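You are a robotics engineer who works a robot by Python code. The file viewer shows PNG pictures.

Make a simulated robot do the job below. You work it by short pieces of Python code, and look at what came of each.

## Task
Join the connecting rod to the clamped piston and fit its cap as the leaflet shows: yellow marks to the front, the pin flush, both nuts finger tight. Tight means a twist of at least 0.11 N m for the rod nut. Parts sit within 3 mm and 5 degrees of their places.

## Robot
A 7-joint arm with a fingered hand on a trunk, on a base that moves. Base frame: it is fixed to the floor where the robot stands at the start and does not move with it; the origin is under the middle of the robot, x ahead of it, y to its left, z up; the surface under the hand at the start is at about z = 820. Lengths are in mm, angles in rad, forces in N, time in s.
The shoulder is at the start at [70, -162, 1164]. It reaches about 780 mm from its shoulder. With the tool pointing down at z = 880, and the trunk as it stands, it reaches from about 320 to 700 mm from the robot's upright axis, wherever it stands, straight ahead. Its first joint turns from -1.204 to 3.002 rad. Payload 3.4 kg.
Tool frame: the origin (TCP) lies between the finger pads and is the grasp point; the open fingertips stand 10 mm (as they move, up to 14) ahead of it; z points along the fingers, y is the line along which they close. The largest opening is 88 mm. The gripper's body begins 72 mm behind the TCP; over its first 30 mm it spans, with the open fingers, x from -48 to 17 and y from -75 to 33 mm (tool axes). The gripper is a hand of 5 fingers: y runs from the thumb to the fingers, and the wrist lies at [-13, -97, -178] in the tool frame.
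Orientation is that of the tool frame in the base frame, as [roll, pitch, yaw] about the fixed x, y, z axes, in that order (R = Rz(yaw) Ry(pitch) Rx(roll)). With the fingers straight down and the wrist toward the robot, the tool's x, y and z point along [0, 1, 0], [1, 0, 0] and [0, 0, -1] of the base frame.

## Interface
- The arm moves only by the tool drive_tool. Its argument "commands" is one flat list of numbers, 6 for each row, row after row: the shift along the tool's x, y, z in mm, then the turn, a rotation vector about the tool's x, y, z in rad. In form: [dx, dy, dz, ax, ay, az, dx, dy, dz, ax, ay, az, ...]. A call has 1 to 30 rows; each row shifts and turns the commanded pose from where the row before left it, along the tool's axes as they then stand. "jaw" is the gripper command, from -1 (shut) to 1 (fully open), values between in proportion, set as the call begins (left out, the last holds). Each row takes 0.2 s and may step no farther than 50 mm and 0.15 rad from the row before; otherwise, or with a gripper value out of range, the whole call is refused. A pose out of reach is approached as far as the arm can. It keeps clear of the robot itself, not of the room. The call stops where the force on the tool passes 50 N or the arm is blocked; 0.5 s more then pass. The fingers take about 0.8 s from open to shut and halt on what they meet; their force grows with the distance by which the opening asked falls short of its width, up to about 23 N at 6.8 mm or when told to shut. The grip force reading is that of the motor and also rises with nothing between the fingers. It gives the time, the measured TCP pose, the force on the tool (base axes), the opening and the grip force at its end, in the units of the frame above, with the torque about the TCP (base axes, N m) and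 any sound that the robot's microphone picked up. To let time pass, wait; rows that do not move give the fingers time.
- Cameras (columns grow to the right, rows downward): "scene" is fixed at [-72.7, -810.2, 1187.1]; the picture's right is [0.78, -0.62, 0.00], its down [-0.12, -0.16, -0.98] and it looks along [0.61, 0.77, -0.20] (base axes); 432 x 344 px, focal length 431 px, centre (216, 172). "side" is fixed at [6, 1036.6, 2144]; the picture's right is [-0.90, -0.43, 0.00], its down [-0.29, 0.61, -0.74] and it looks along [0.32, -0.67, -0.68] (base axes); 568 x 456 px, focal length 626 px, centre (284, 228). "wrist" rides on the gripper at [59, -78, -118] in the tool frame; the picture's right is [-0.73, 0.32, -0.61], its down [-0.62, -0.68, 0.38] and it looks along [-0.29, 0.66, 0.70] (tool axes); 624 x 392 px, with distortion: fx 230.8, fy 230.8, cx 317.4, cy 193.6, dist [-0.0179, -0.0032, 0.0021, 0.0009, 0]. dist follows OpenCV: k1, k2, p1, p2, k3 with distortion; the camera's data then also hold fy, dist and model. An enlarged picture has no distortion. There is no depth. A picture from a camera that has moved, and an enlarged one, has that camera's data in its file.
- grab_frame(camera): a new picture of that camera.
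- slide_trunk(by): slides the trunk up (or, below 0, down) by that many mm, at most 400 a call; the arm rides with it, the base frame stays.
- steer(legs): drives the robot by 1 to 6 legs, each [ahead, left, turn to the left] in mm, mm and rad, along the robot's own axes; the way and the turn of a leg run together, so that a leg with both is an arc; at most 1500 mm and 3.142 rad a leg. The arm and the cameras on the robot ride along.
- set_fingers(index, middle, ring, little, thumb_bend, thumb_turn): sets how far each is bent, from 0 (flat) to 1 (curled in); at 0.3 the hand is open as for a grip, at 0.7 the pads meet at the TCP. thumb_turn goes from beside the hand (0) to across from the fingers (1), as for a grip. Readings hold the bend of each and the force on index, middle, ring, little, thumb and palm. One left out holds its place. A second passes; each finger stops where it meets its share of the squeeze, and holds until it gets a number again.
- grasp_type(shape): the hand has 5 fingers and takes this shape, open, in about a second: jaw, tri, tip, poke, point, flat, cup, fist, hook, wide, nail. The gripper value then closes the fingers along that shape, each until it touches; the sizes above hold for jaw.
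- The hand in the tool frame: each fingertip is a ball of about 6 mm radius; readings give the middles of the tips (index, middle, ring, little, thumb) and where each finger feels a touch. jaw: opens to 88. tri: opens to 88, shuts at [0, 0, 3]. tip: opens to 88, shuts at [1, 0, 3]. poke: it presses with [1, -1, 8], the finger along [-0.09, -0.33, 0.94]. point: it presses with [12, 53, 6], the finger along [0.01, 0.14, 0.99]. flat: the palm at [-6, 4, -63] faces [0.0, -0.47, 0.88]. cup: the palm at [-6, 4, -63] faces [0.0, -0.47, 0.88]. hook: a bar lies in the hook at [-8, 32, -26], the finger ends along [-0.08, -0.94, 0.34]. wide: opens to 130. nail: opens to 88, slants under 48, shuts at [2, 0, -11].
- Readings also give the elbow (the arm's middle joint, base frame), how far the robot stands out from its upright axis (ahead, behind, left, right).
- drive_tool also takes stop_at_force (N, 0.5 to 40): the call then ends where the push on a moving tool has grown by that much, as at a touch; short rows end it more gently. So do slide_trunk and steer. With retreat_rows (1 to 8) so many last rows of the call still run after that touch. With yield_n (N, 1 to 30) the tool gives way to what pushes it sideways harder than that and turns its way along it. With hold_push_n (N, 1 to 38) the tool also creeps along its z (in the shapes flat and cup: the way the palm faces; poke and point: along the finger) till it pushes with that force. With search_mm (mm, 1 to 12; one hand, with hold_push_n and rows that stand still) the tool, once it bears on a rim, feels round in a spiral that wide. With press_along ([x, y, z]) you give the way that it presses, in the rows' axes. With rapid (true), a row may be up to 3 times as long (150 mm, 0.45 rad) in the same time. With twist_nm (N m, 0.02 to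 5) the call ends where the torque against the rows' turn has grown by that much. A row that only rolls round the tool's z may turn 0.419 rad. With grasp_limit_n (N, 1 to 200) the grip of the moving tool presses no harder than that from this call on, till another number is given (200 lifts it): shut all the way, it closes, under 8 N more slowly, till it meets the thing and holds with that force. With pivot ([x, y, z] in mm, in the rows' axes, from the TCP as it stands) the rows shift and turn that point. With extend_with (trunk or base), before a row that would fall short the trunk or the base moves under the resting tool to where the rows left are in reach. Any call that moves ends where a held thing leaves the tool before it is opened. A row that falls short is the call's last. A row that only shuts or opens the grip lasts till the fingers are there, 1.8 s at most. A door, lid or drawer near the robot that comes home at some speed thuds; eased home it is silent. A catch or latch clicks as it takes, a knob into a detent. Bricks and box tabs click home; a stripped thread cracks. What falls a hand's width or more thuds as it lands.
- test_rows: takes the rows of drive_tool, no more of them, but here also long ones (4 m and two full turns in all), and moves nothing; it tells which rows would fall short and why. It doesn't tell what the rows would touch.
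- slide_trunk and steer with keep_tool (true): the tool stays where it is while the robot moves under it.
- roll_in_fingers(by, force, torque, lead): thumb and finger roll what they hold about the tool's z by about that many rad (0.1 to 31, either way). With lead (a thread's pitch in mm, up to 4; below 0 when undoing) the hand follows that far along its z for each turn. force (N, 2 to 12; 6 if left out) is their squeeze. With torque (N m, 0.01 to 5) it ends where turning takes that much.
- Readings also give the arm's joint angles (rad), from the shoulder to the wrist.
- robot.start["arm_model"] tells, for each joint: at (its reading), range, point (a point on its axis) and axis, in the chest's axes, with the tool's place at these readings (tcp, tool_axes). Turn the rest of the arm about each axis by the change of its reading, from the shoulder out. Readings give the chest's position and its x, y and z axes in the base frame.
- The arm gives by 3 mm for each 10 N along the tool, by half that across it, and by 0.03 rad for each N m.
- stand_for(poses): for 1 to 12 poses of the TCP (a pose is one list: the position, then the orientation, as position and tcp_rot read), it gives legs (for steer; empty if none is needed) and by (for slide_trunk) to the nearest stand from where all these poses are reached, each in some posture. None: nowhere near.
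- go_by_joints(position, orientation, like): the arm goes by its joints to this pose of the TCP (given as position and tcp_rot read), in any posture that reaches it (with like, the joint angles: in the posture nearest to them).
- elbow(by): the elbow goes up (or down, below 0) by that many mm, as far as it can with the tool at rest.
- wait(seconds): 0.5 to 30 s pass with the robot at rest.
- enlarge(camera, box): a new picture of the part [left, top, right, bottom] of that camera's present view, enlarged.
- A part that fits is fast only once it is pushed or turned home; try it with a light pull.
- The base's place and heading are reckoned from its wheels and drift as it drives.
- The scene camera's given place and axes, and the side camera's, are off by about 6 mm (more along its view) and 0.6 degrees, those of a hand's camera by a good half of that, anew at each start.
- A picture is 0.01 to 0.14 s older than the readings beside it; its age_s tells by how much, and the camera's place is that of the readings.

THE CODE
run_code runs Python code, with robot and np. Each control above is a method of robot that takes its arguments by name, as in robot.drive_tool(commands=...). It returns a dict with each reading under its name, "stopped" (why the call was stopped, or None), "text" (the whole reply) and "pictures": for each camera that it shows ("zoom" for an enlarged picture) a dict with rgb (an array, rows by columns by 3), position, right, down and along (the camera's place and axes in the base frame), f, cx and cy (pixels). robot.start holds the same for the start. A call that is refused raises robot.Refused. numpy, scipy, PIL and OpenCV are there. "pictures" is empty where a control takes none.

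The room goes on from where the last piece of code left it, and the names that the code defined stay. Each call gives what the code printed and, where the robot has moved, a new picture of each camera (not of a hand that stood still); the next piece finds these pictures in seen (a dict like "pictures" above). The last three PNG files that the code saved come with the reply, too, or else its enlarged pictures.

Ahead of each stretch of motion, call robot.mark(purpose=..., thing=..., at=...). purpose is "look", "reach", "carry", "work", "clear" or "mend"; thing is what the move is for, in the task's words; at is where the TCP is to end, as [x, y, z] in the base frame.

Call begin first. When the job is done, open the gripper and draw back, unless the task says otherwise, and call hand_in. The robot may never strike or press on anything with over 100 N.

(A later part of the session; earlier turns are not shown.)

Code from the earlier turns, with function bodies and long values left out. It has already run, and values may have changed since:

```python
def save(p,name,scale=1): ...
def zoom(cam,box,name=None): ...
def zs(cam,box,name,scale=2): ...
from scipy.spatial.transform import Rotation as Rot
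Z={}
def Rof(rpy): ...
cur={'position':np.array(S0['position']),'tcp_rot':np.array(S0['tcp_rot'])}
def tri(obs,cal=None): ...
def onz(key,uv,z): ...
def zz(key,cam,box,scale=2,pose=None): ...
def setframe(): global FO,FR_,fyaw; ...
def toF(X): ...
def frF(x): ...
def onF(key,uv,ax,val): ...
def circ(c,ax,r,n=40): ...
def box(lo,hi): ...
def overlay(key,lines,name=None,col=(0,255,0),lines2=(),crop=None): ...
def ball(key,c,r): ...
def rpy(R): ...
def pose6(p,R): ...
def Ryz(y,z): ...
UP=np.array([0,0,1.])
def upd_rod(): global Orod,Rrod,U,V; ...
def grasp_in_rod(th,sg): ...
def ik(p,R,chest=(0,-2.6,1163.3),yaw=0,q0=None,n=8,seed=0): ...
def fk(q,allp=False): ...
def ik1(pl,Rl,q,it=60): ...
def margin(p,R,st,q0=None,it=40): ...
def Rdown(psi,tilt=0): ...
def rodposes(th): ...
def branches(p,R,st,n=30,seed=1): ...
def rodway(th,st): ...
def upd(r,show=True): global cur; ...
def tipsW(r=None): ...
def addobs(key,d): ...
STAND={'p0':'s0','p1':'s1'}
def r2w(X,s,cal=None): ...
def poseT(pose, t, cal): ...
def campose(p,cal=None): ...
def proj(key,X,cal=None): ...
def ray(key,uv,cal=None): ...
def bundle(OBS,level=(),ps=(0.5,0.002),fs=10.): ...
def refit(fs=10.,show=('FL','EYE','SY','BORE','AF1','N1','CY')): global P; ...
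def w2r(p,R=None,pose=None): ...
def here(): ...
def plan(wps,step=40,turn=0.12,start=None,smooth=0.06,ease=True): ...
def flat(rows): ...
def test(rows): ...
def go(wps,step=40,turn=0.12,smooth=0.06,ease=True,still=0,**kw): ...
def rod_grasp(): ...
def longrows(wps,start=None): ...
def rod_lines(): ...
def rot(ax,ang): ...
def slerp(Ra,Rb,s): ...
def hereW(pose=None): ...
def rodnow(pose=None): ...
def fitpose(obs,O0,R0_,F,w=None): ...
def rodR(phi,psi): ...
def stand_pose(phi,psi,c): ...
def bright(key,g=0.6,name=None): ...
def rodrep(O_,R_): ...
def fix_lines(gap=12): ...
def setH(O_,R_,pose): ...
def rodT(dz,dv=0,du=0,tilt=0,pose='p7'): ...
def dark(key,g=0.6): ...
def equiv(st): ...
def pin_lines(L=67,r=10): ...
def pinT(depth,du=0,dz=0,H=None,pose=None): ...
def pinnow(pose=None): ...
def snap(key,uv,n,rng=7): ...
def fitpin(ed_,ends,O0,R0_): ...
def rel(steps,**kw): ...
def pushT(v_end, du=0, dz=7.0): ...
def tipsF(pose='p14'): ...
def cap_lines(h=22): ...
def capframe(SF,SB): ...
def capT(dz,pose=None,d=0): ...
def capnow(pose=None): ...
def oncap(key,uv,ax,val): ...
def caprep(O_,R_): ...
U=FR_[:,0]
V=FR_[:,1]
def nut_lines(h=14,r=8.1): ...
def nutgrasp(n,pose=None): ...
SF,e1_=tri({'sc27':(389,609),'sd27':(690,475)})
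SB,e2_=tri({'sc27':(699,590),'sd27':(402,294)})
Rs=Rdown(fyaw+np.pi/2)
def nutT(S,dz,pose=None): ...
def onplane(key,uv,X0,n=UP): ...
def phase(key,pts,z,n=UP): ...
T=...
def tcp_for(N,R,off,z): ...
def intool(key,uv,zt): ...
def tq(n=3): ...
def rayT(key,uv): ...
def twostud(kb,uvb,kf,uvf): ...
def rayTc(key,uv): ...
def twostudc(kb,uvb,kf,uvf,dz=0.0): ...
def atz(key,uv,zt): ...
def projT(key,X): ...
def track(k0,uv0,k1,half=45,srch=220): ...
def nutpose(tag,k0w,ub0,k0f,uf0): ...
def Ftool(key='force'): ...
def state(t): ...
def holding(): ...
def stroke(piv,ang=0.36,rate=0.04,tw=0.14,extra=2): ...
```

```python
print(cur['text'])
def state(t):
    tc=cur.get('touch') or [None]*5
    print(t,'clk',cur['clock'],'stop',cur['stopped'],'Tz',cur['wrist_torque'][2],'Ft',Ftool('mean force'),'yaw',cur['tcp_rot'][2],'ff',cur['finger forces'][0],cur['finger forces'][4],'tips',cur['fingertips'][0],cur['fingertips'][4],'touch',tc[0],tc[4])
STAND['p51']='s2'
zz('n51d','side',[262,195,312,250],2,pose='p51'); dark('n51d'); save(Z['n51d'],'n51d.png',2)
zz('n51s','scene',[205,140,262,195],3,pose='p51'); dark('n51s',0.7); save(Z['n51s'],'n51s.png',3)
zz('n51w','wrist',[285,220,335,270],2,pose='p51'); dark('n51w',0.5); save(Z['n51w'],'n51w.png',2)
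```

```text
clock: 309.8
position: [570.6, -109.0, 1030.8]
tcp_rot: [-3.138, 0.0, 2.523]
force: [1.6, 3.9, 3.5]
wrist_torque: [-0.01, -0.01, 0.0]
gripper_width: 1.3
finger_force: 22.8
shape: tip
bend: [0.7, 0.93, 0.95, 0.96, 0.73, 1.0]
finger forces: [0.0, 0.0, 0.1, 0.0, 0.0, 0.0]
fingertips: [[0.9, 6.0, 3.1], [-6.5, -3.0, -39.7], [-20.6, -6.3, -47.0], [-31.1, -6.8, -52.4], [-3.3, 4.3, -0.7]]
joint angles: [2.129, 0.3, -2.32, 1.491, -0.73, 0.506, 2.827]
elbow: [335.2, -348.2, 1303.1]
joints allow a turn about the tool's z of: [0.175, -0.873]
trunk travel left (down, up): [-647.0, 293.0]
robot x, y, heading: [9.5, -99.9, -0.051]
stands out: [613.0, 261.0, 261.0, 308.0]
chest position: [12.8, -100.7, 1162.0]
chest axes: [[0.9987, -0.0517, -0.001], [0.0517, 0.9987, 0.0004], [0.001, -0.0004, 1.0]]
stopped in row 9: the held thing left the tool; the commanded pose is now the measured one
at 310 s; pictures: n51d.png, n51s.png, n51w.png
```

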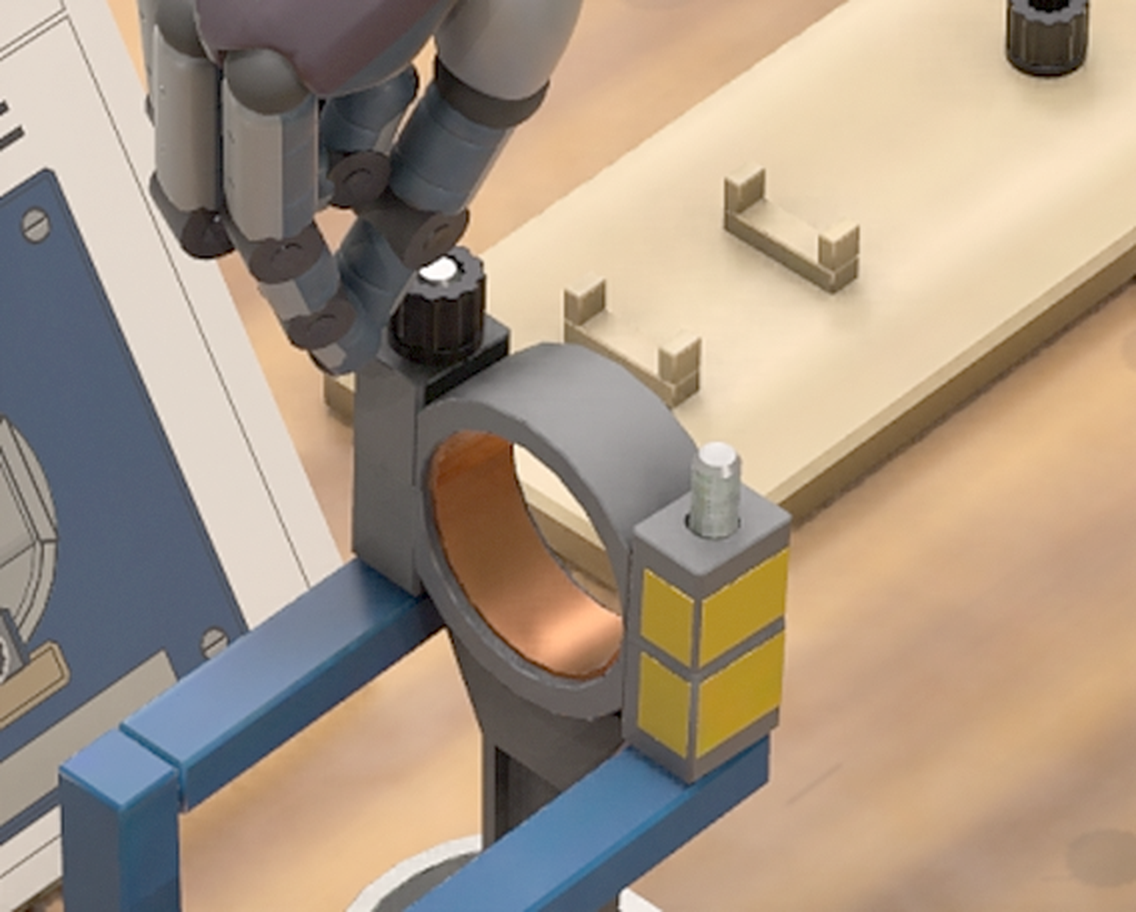

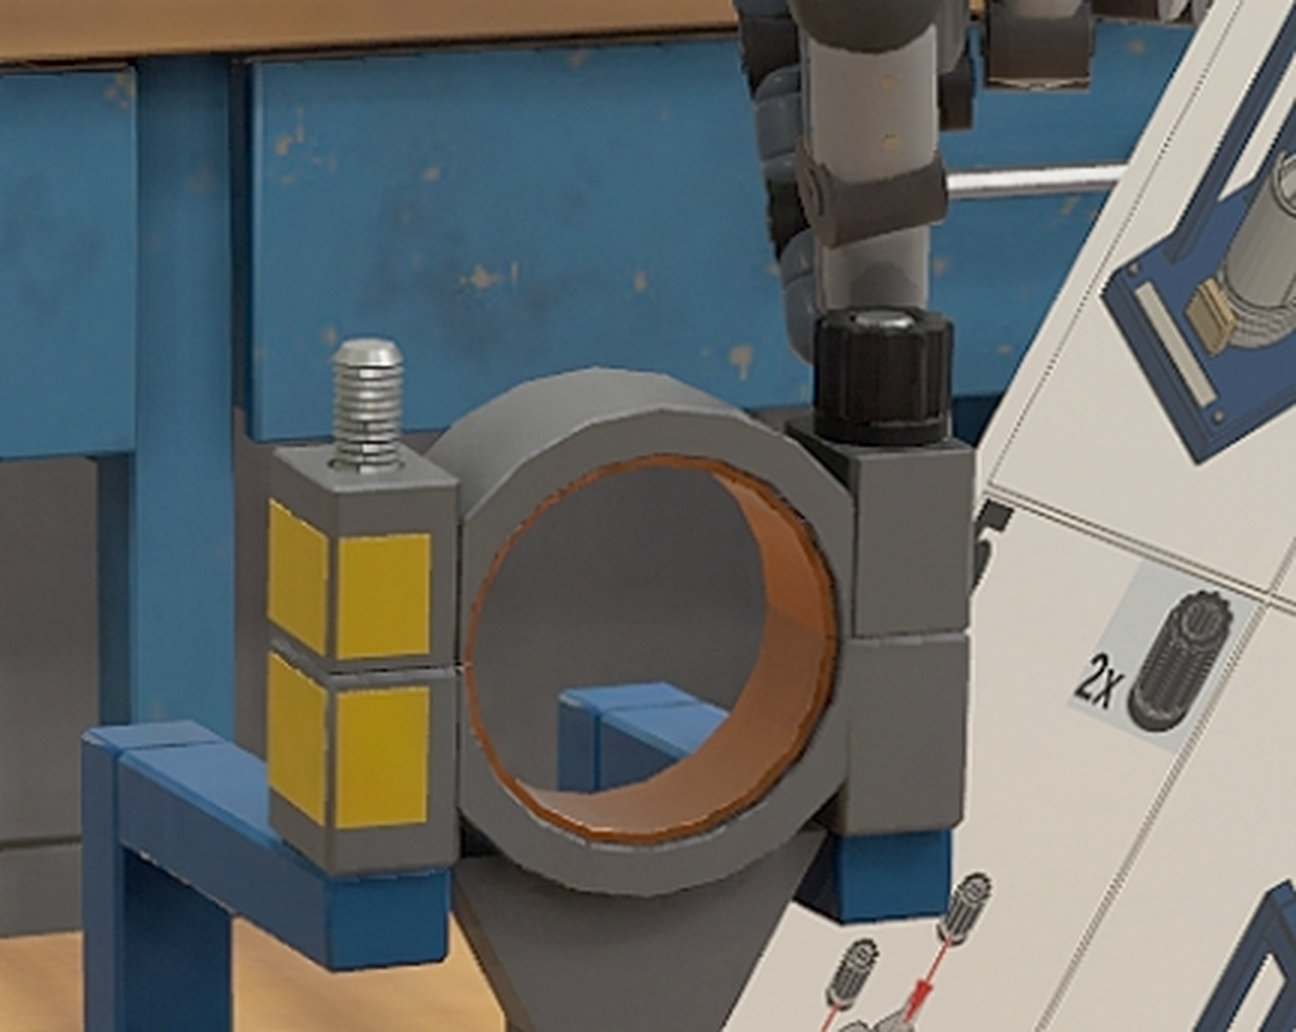

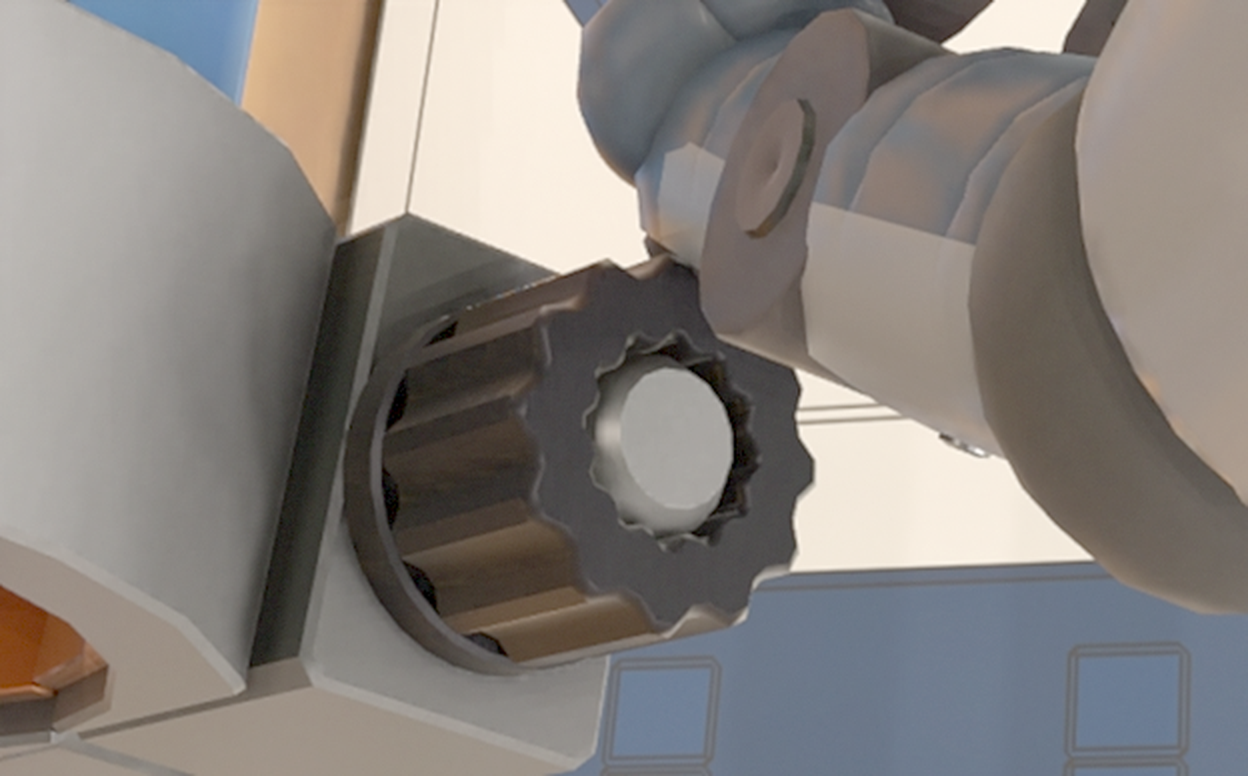

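```python
Xb,e=tri({'n51s':(883,318),'n51d':(438,269)}); print('back',((Xb-SB)@FR_).round(2),e)
Xf,e=tri({'n51s':(368,345),'n51d':(717,454)}); print('front',((Xf-SF)@FR_).round(2),e)
def phase2(key,pts,edge,tiltv=0.0):
    n=UP*np.cos(tiltv)+V*np.sin(tiltv); X0=SB+V*163*np.sin(tiltv)
    e1=U; e2=np.cross(n,U)
    q=np.array([[(onplane(key,p,X0,n)-X0)@e for e in(e1,e2)] for p in pts])
    A=np.c_[2*q,np.ones(len(q))]; s=np.linalg.lstsq(A,(q**2).sum(1),rcond=None)[0]; c=s[:2]
    m=np.exp(12j*np.arctan2(q[:,1]-c[1],q[:,0]-c[0])).mean()
    g=np.array([[(onplane(key,p,X0-n*14.2,n)-X0)@e for e in(e1,e2)] for p in edge]); d=g[1]-g[0]
    yaw=np.degrees(np.arctan2(d[1],d[0]))-90
    ph=np.degrees(np.angle(m)/12)
    return 'phase %.1f lugyaw %.1f rel %.1f q %.2f'%(ph,yaw,ph-yaw,abs(m))
print('n37',phase2('n37w',T['n37w'],[(335,583),(450,205)]))
print('n38',phase2('n38w',T['n38w'],[(378,640),(393,218)]))
print('n39',phase2('n39w',T['n39w'],[(287,500),(505,222)]))
print('m9',phase2('m9',T['m9'],[(295,575),(455,145)],-0.052))
print('n47',phase2('n47w',[(650,74),(712,62),(780,93),(838,155),(872,247),(868,326),(833,375),(770,393),(697,372),(635,308),(603,215),(606,127)],[(350,378),(515,68)],0.03))
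print('n51',phase2('n51w',[(607,262),(797,372),(816,468),(797,560),(745,620),(668,630),(585,588),(537,503),(520,405),(543,312)],[(303,658),(393,220)],-0.052))
print(twostudc if 0 else atz('n51w',(677,437),-2.5))
```

```text
back [-0.04 -8.45  0.12] [0.129 0.129]
front [ 0.15 -6.49  0.29] [0.112 0.112]
n37 phase 14.1 lugyaw -1.8 rel 15.9 q 0.96
n38 phase 4.9 lugyaw -2.9 rel 7.8 q 0.95
n39 phase 5.1 lugyaw -2.2 rel 7.3 q 0.95
m9 phase 7.0 lugyaw 0.5 rel 6.5 q 0.97
n47 phase 7.0 lugyaw 0.6 rel 6.4 q 0.95
n51 phase 5.7 lugyaw -2.2 rel 7.9 q 0.97
[ -2.971 -10.947  -2.5  ]
at 310 s; pictures: none, as the robot has not moved
```

```python
robot.mark(purpose='mend',thing='rod nut',at=[570,-118,1046])
r=rel([V*2.5+UP*1.0,V*1.0+UP*6,UP*9])
Rt=Rot.from_rotvec(UP*(3.17-2.827)).as_matrix()@Rs
Nn=np.array([569.6,-111.6,0])-V*8.45
pa=tcp_for(Nn,Rt,(0.2,-0.5),1045.5)
r=go([(pa,Rt)],step=5,turn=0.13,jaw=-0.39)
STAND['p52']='s2'
zz('n52w','wrist',[270,225,320,275],2,pose='p52'); dark('n52w',0.5); save(Z['n52w'],'n52w.png',2)
zz('n52f','wrist',[215,160,265,210],2,pose='p52'); dark('n52f',0.8); save(Z['n52f'],'n52f.png',2)
print(cur['fingertips'])
```

```text
{'stopped': None, 'clock': 310.9, 'position': [571.8, -108.6, 1044.9], 'tcp_rot': [-3.136, 0.0, 2.523], 'force': [0.6, 0.6, 0.3], 'wrist_torque': [0.01, -0.02, -0.02], 'gripper_width': 3.7, 'finger_force': 0.1}
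mean None ff [0.0, 0.0, 0.0, 0.0, 0.0, 0.0]
{'stopped': None, 'clock': 312.7, 'position': [564.9, -117.1, 1044.9], 'tcp_rot': [3.132, 0.002, -3.109], 'force': [-0.4, -0.6, -0.7], 'wrist_torque': [0.03, 0.03, 0.01], 'gripper_width': 23.9, 'finger_force': 0.1}
err [-2.3  2.  -0.6] [10. -2.  3.] q [1.878, 0.328, -1.948, 1.126, -0.613, 1.105, 2.033]
[[0.0, 18.3, 3.8], [-6.1, -2.9, -39.9], [-20.9, -5.4, -46.9], [-30.2, -6.7, -52.0], [-0.3, -21.3, 2.8]]
at 313 s; pictures: scene, wrist, side, n52w.png, n52f.png
```

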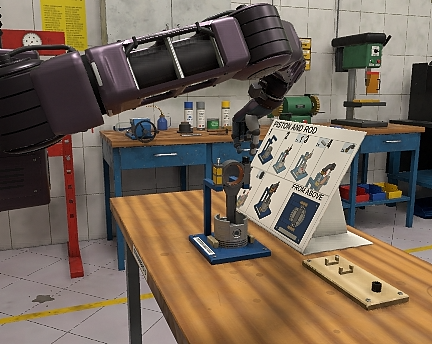

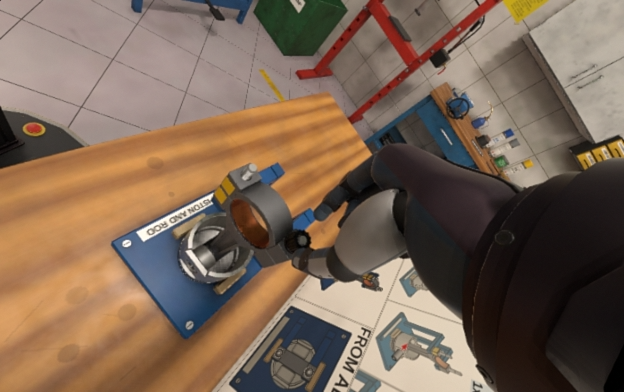

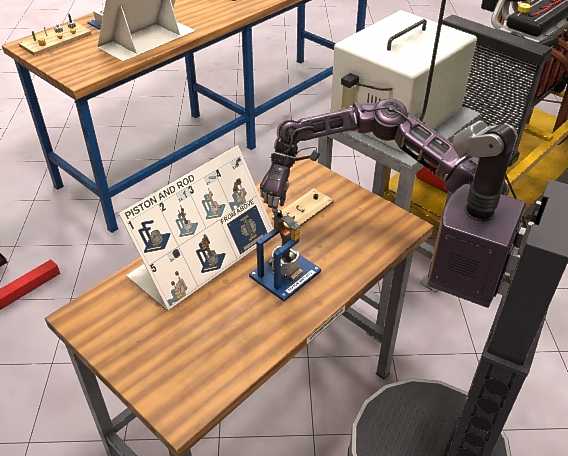

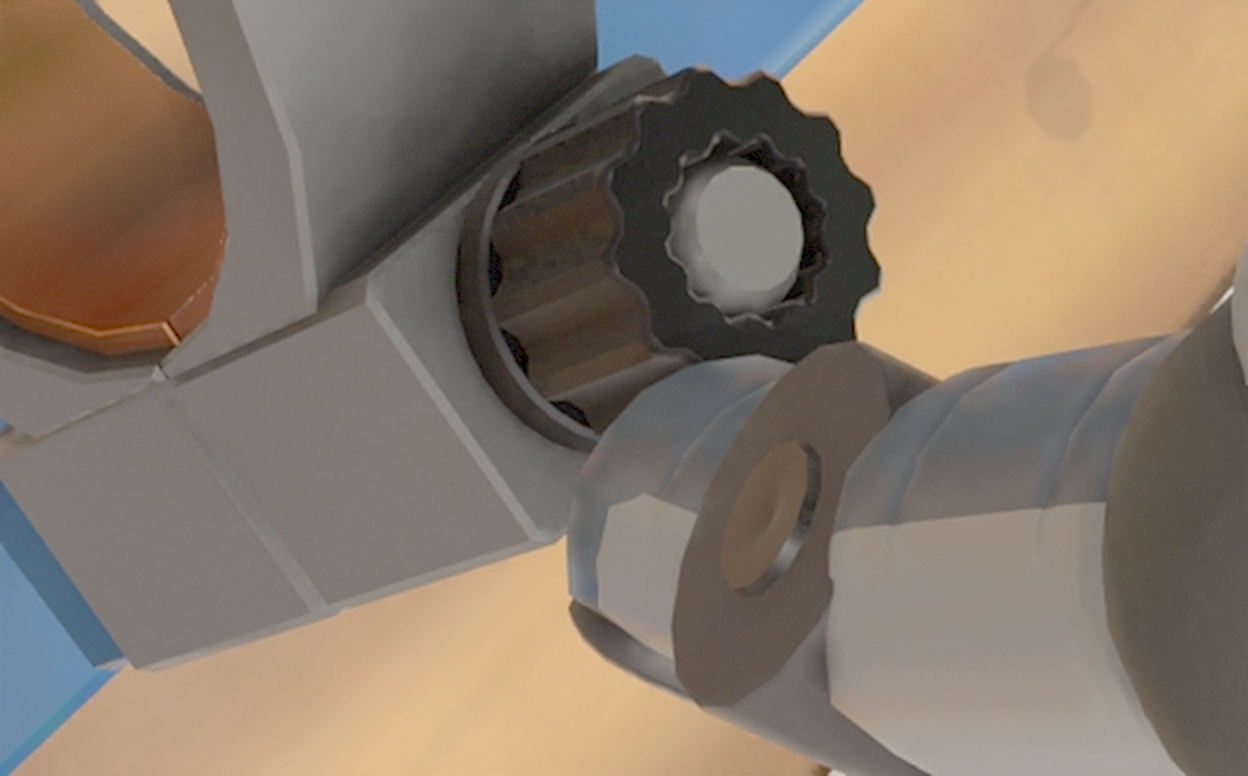

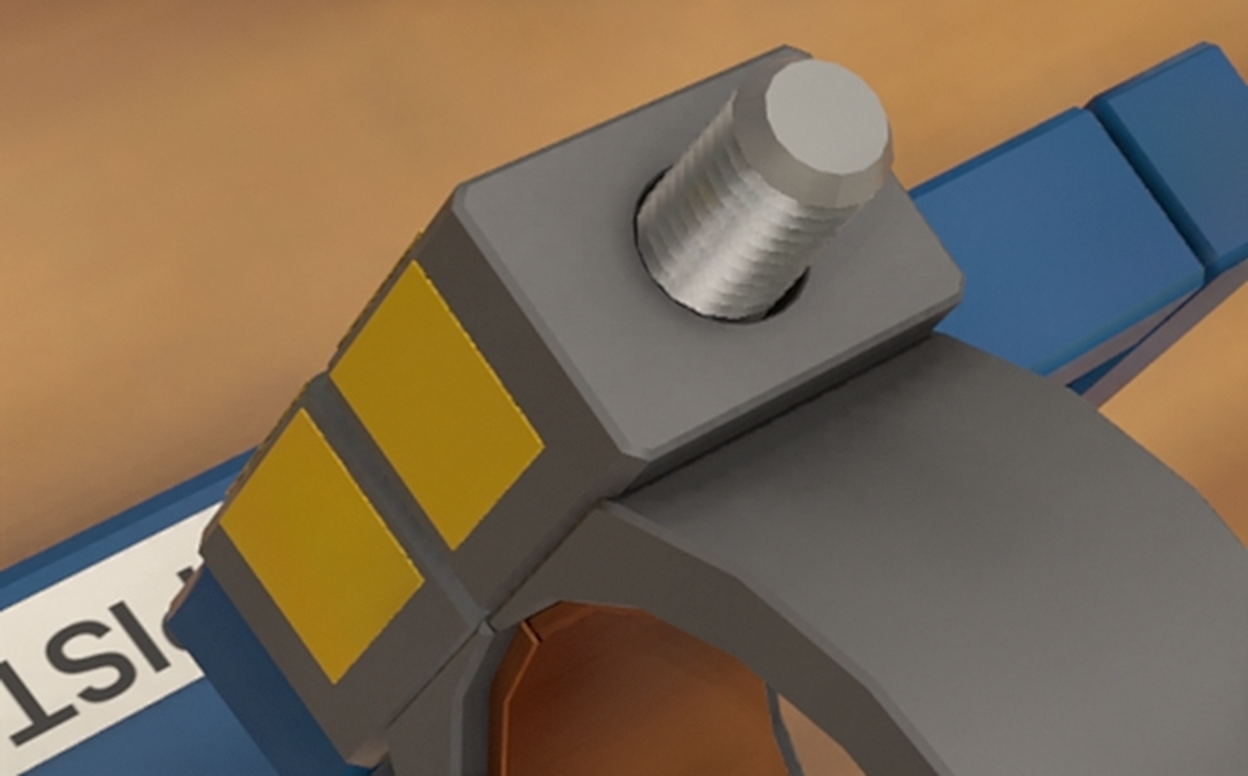

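```python
B_,F_=twostudc('n52w',(749,227),'n52f',(827,117)); print(B_.round(2),F_.round(2))
def phaseT(key,pts,B,n=None):
    n=np.array([0,0,1.]) if n is None else n
    q=[]
    for uv in pts:
        C,d=rayTc(key,uv); q.append((C+d*((B+0.2*n-C)@n)/(d@n))[:2])
    q=np.array(q); A=np.c_[2*q,np.ones(len(q))]; s=np.linalg.lstsq(A,(q**2).sum(1),rcond=None)[0]; c=s[:2]
    a=np.arctan2(q[:,1]-c[1],q[:,0]-c[0])-np.pi/2   # tool-z sense (clockwise from above), from the index
    m=np.exp(12j*a).mean(); return 'next rib clockwise of the tips at %.1f deg, q %.2f, c %s R %.2f'%((np.degrees(np.angle(m)/12))%30,abs(m),c.round(2),np.sqrt(s[2]+c@c))
R=here()[1]; n=-R.T@(UP*np.cos(0.052)-V*np.sin(0.052))
print(phaseT('n52w',[(637,97),(698,69),(766,74),(830,118),(872,192),(881,275),(690,355),(648,335),(615,258),(609,170)],B_,n))
print('stroke1 start',phaseT('n37w',T['n37w'],np.array([0.4,-2.7,-3.9])))
print('stroke1 end',phaseT('n38w',T['n38w'],np.array([0.4,-2.7,-3.9])))
print('stroke2 start',phaseT('n39w',T['n39w'],np.array([0.3,-3.1,-2.9])))
print('V in tool',(R.T@V).round(3),(R.T@UP).round(4))
```

```text
[-0.14 -1.59 12.85] [59.52 21.56 12.95]
next rib clockwise of the tips at 14.0 deg, q 0.78, c [ 0.03 -1.37] R 7.67
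stroke1 start next rib clockwise of the tips at 5.6 deg, q 0.97, c [ 0.5  -2.77] R 7.89
stroke1 end next rib clockwise of the tips at 27.9 deg, q 0.94, c [ 0.68 -2.72] R 7.79
stroke2 start next rib clockwise of the tips at 4.1 deg, q 0.94, c [ 0.35 -3.39] R 7.91
V in tool [-0.339  0.941  0.01 ] [-0.002  0.01  -1.   ]
at 313 s; pictures: none, as the robot has not moved
```

```python
robot.mark(purpose='mend',thing='connecting rod',at=[569,-109,1029])
p,R=here()
steps=[-UP*3,-UP*5,-UP*5,-UP*3+V*1.0,-UP*1.0+V*2.4,V*3,V*3,V*2,V*1.0,-V*1.2,-V*1.4]
rows=[np.r_[R.T@s,(0.003 if i<3 else 0),0,0] for i,s in enumerate(steps)]
r=upd(robot.drive_tool(commands=flat(rows),jaw=-0.47,stop_at_force=6))
STAND['p53']='s2'
zz('n53w','wrist',[285,210,335,260],2,pose='p53'); dark('n53w',0.5); save(Z['n53w'],'n53w.png',2)
zz('n53f','wrist',[225,140,275,190],2,pose='p53'); dark('n53f',0.8); save(Z['n53f'],'n53f.png',2)
zz('n53d','side',[262,195,312,250],2,pose='p53'); dark('n53d'); save(Z['n53d'],'n53d.png',2)
print(cur['fingertips'],cur['finger forces'])
```

```text
{'stopped': None, 'clock': 315.4, 'position': [570.0, -109.5, 1028.8], 'tcp_rot': [-3.141, 0.002, -3.11], 'force': [-0.4, 0.1, -0.5], 'wrist_torque': [0.0, -0.02, -0.01], 'gripper_width': 22.5, 'finger_force': 0.3}
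[[0.0, 16.6, 2.9], [-6.1, -2.9, -39.9], [-20.9, -5.4, -46.9], [-30.2, -6.7, -52.0], [-0.5, -17.6, 1.5]] [0.0, 0.1, 0.0, 0.1, 0.3, 0.1]
at 315 s; pictures: scene, wrist, side, n53w.png, n53f.png, n53d.png
```

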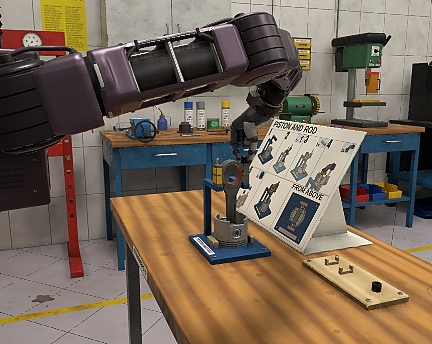

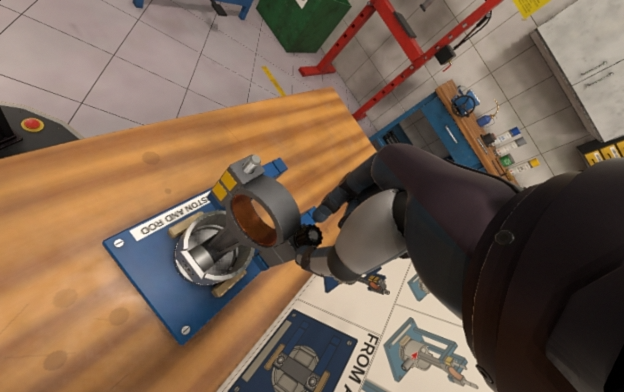

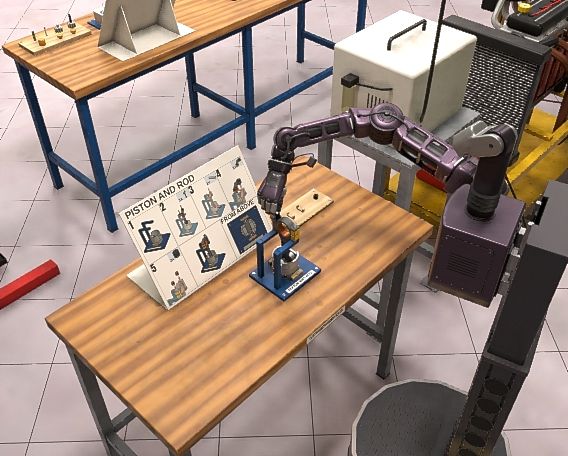

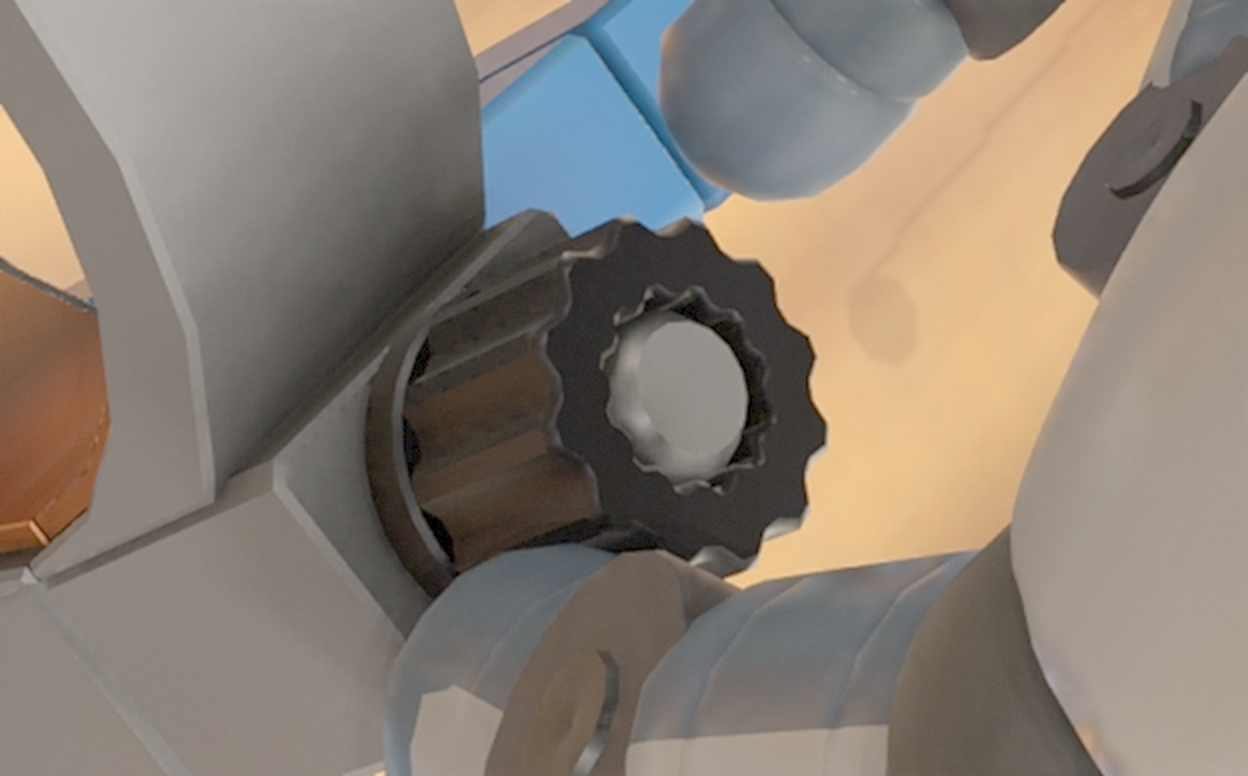

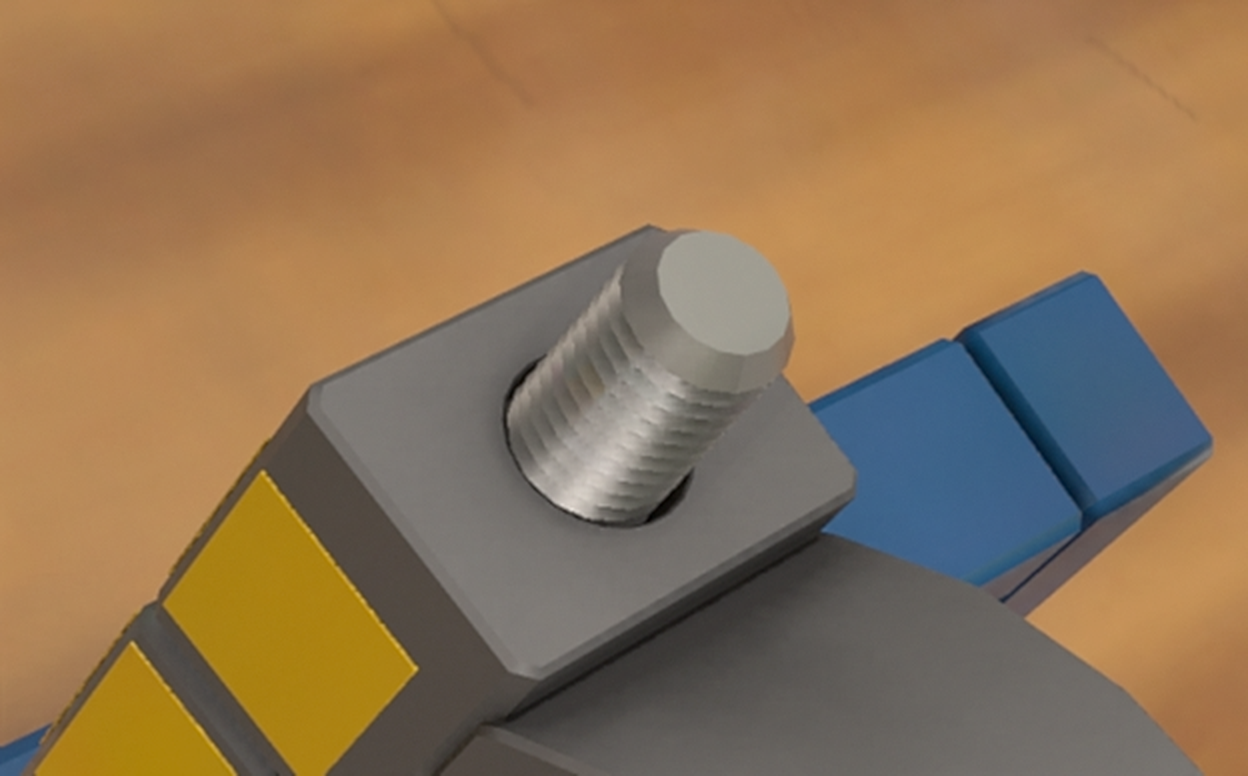

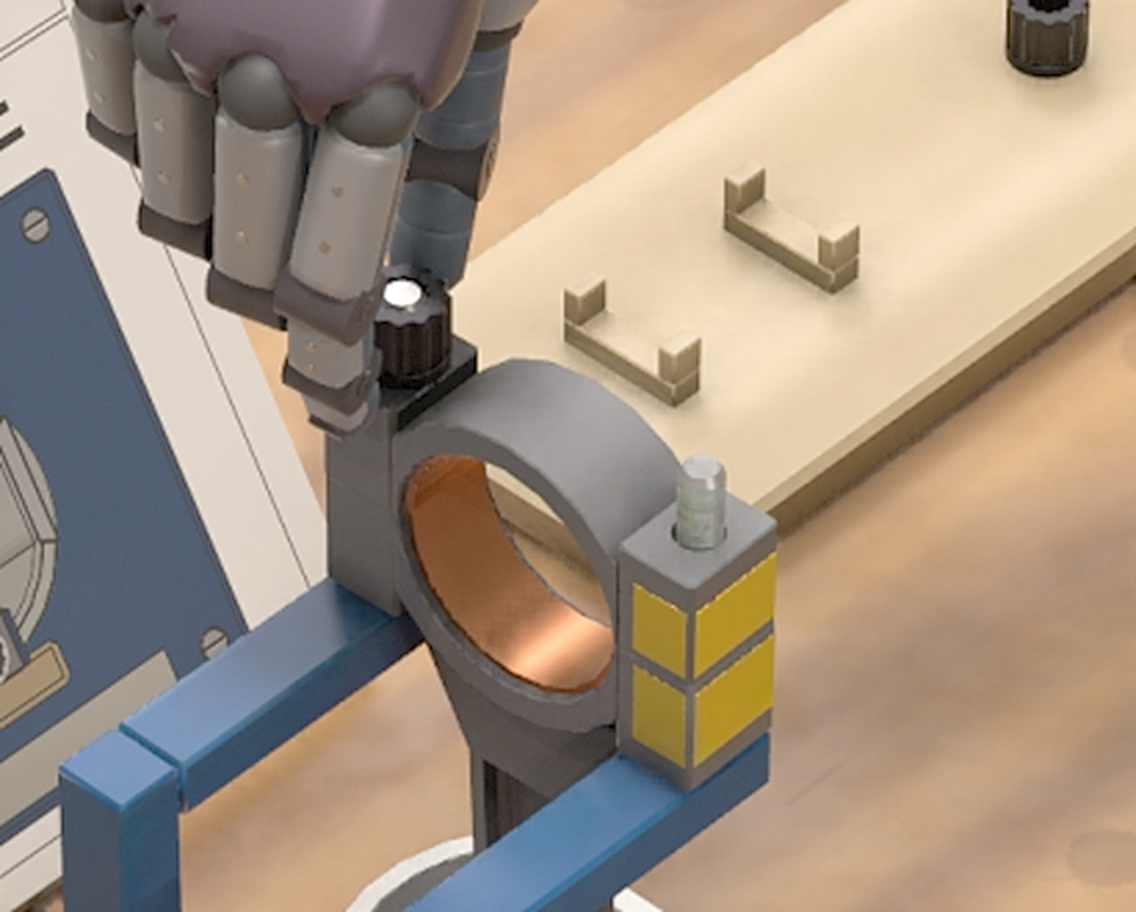

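```python
B_,F_=twostudc('n53w',(692,388),'n53f',(724,292)); print(B_.round(2),F_.round(2))
print(phaseT('n53w',[(622,219),(691,220),(760,263),(814,350),(828,437),(803,523),(752,564),(597,505),(554,435),(543,340),(565,260)],B_))
```

```text
[ 0.94 -3.47 -2.84] [61.98 15.74 -2.98]
next rib clockwise of the tips at 10.2 deg, q 0.89, c [ 0.98 -3.47] R 7.87
at 315 s; pictures: none, as the robot has not moved
```

```python
r=upd(robot.drive_tool(commands=[0.4,-0.5,0.65,0,0,0, 0.35,-0.5,0.6,0,0,0]))
def nutpose(tag,k0w,ub0,k0f,uf0,bw=[285,210,335,260],bf=[225,140,275,190]):
    STAND['p'+tag]='s2'
    zz('n'+tag+'w','wrist',bw,2,pose='p'+tag); zz('n'+tag+'f','wrist',bf,2,pose='p'+tag)
    dark('n'+tag+'w',0.5); dark('n'+tag+'f',0.8)
    ub,q1=track(k0w,ub0,'n'+tag+'w',half=40); uf,q2=track(k0f,uf0,'n'+tag+'f',half=45); print(ub,q1,uf,q2)
    out=twostudc('n'+tag+'w',ub,'n'+tag+'f',uf); print([x.round(2) for x in out])
    save(Z['n'+tag+'f'],'f.png',2); save(Z['n'+tag+'w'],'w.png',2); return out
B_,F_=nutpose('54','n53w',(692,388),'n53f',(724,292))
```

```text
{'stopped': None, 'clock': 316.3, 'position': [568.7, -109.8, 1027.0], 'tcp_rot': [-3.141, 0.002, -3.11], 'force': [-0.2, -0.8, 0.1], 'wrist_torque': [0.0, 0.01, -0.03], 'gripper_width': 22.5, 'finger_force': 0.0}
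(np.float32(747.6), np.float32(365.7)) 0.98 (np.float32(778.2), np.float32(263.7)) 0.97
[array([-0.02, -2.07, -5.4 ]), array([61.  , 17.25, -5.53])]
at 316 s; pictures: scene, wrist, side, n54f.png, f.png, w.png
```

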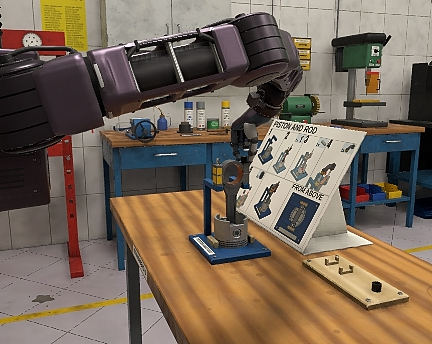

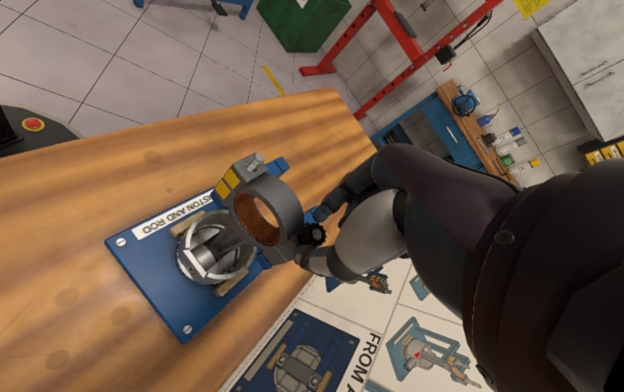

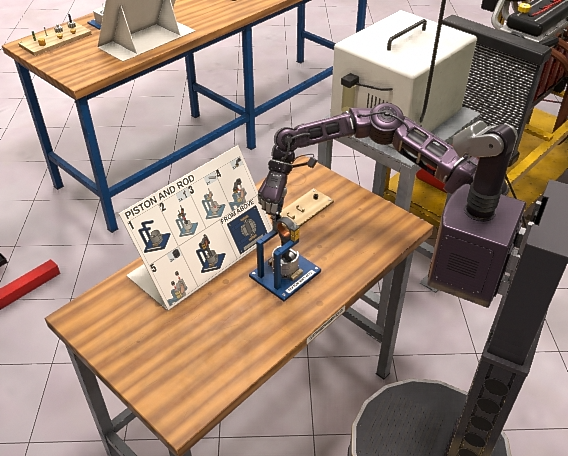

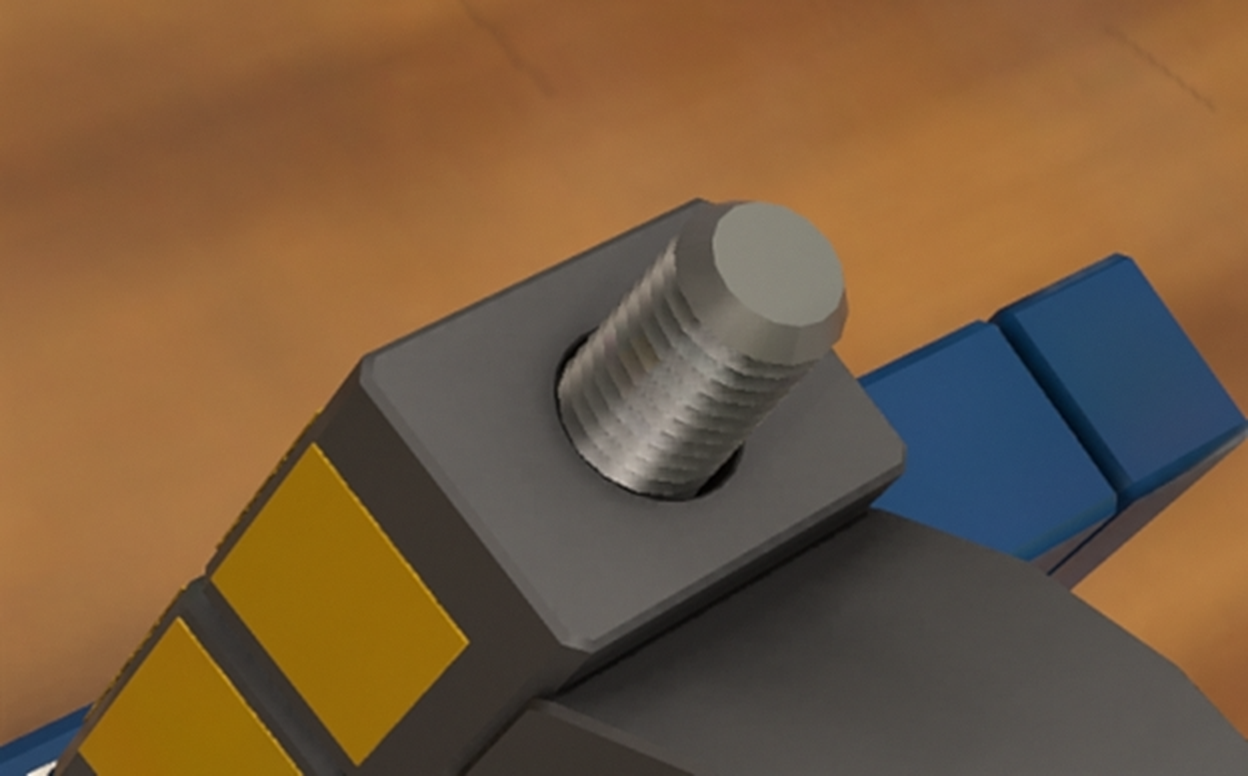

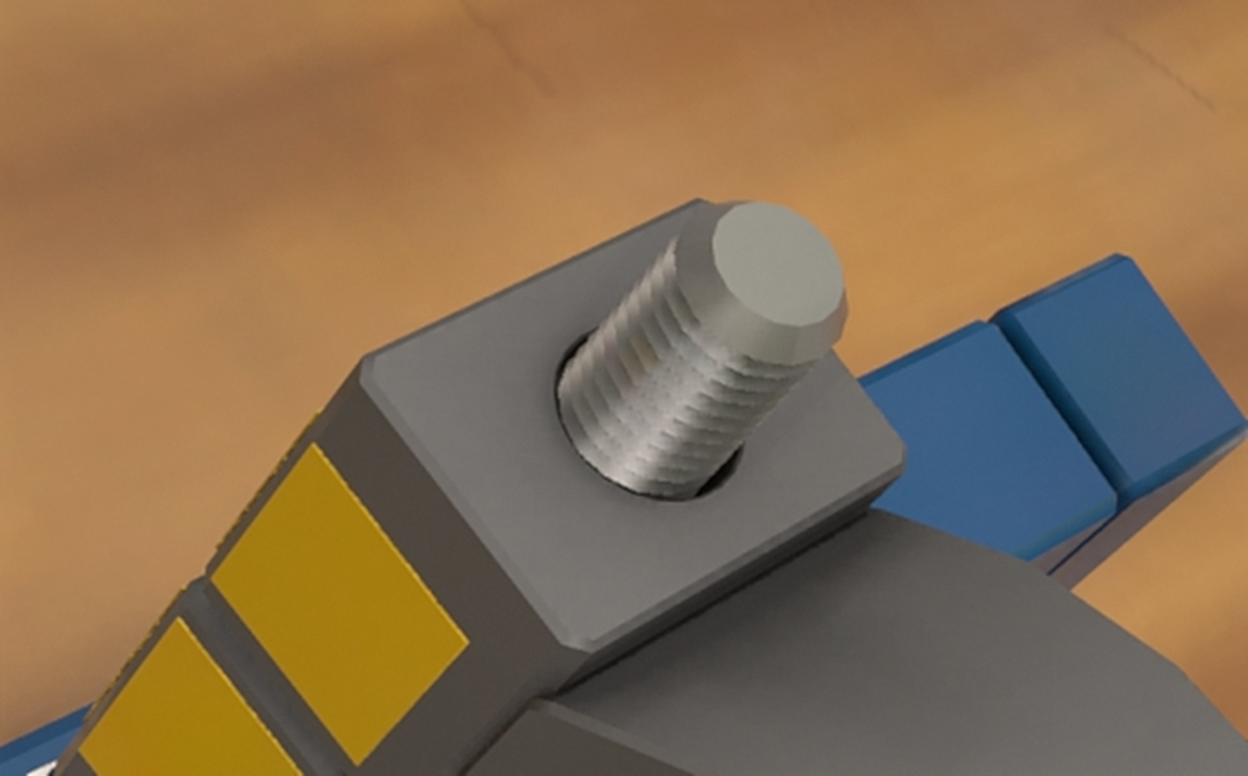

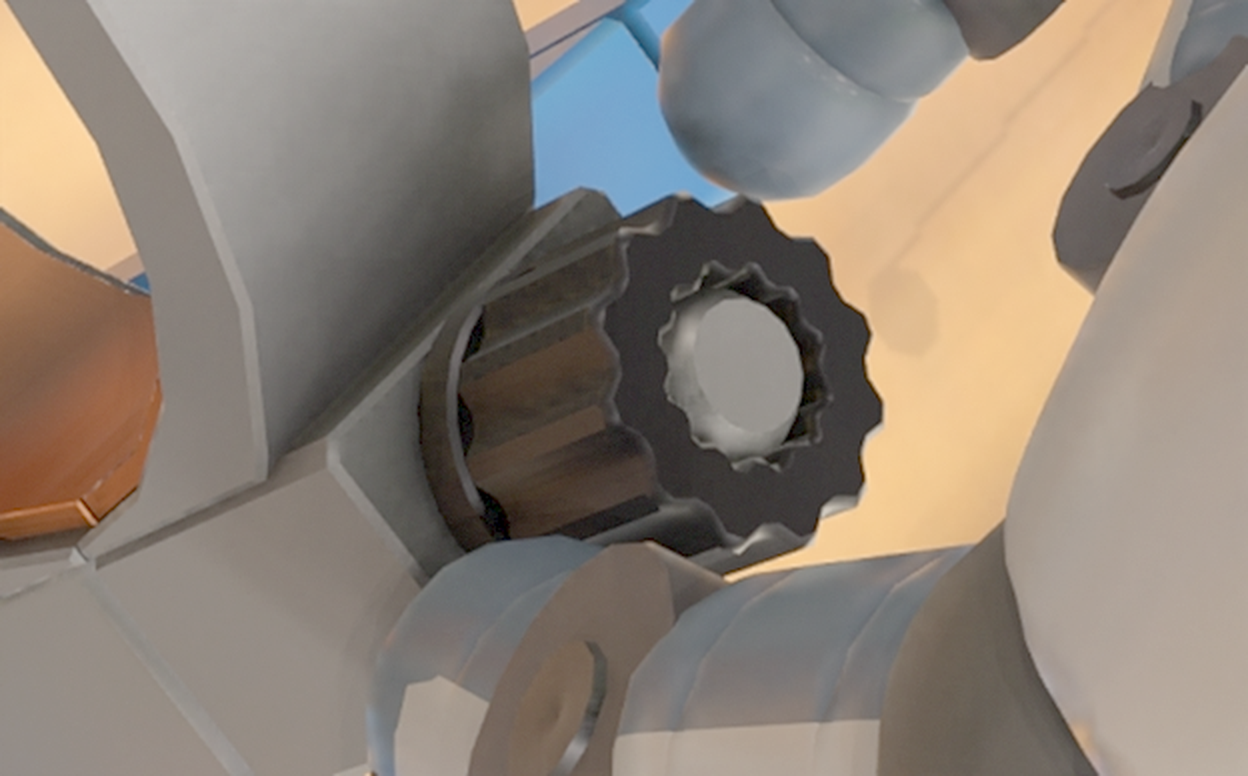

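```python
r=upd(robot.drive_tool(commands=[0,0,-0.6,0,0,0, 0,0,-0.5,0,0,0]))
B_,F_=nutpose('55','n53w',(692,388),'n53f',(724,292))
```

```text
{'stopped': None, 'clock': 316.9, 'position': [567.7, -109.4, 1027.8], 'tcp_rot': [-3.141, 0.002, -3.11], 'force': [0.1, -0.5, -0.1], 'wrist_torque': [0.0, 0.02, -0.02], 'gripper_width': 22.5, 'finger_force': 0.1}
(np.float32(751.0), np.float32(375.9)) 0.97 (np.float32(783.5), np.float32(276.3)) 0.97
[array([-0.69, -2.22, -5.08]), array([60.36, 16.99, -5.21])]
at 317 s; pictures: scene, wrist, side, n55f.png, f.png, w.png
```

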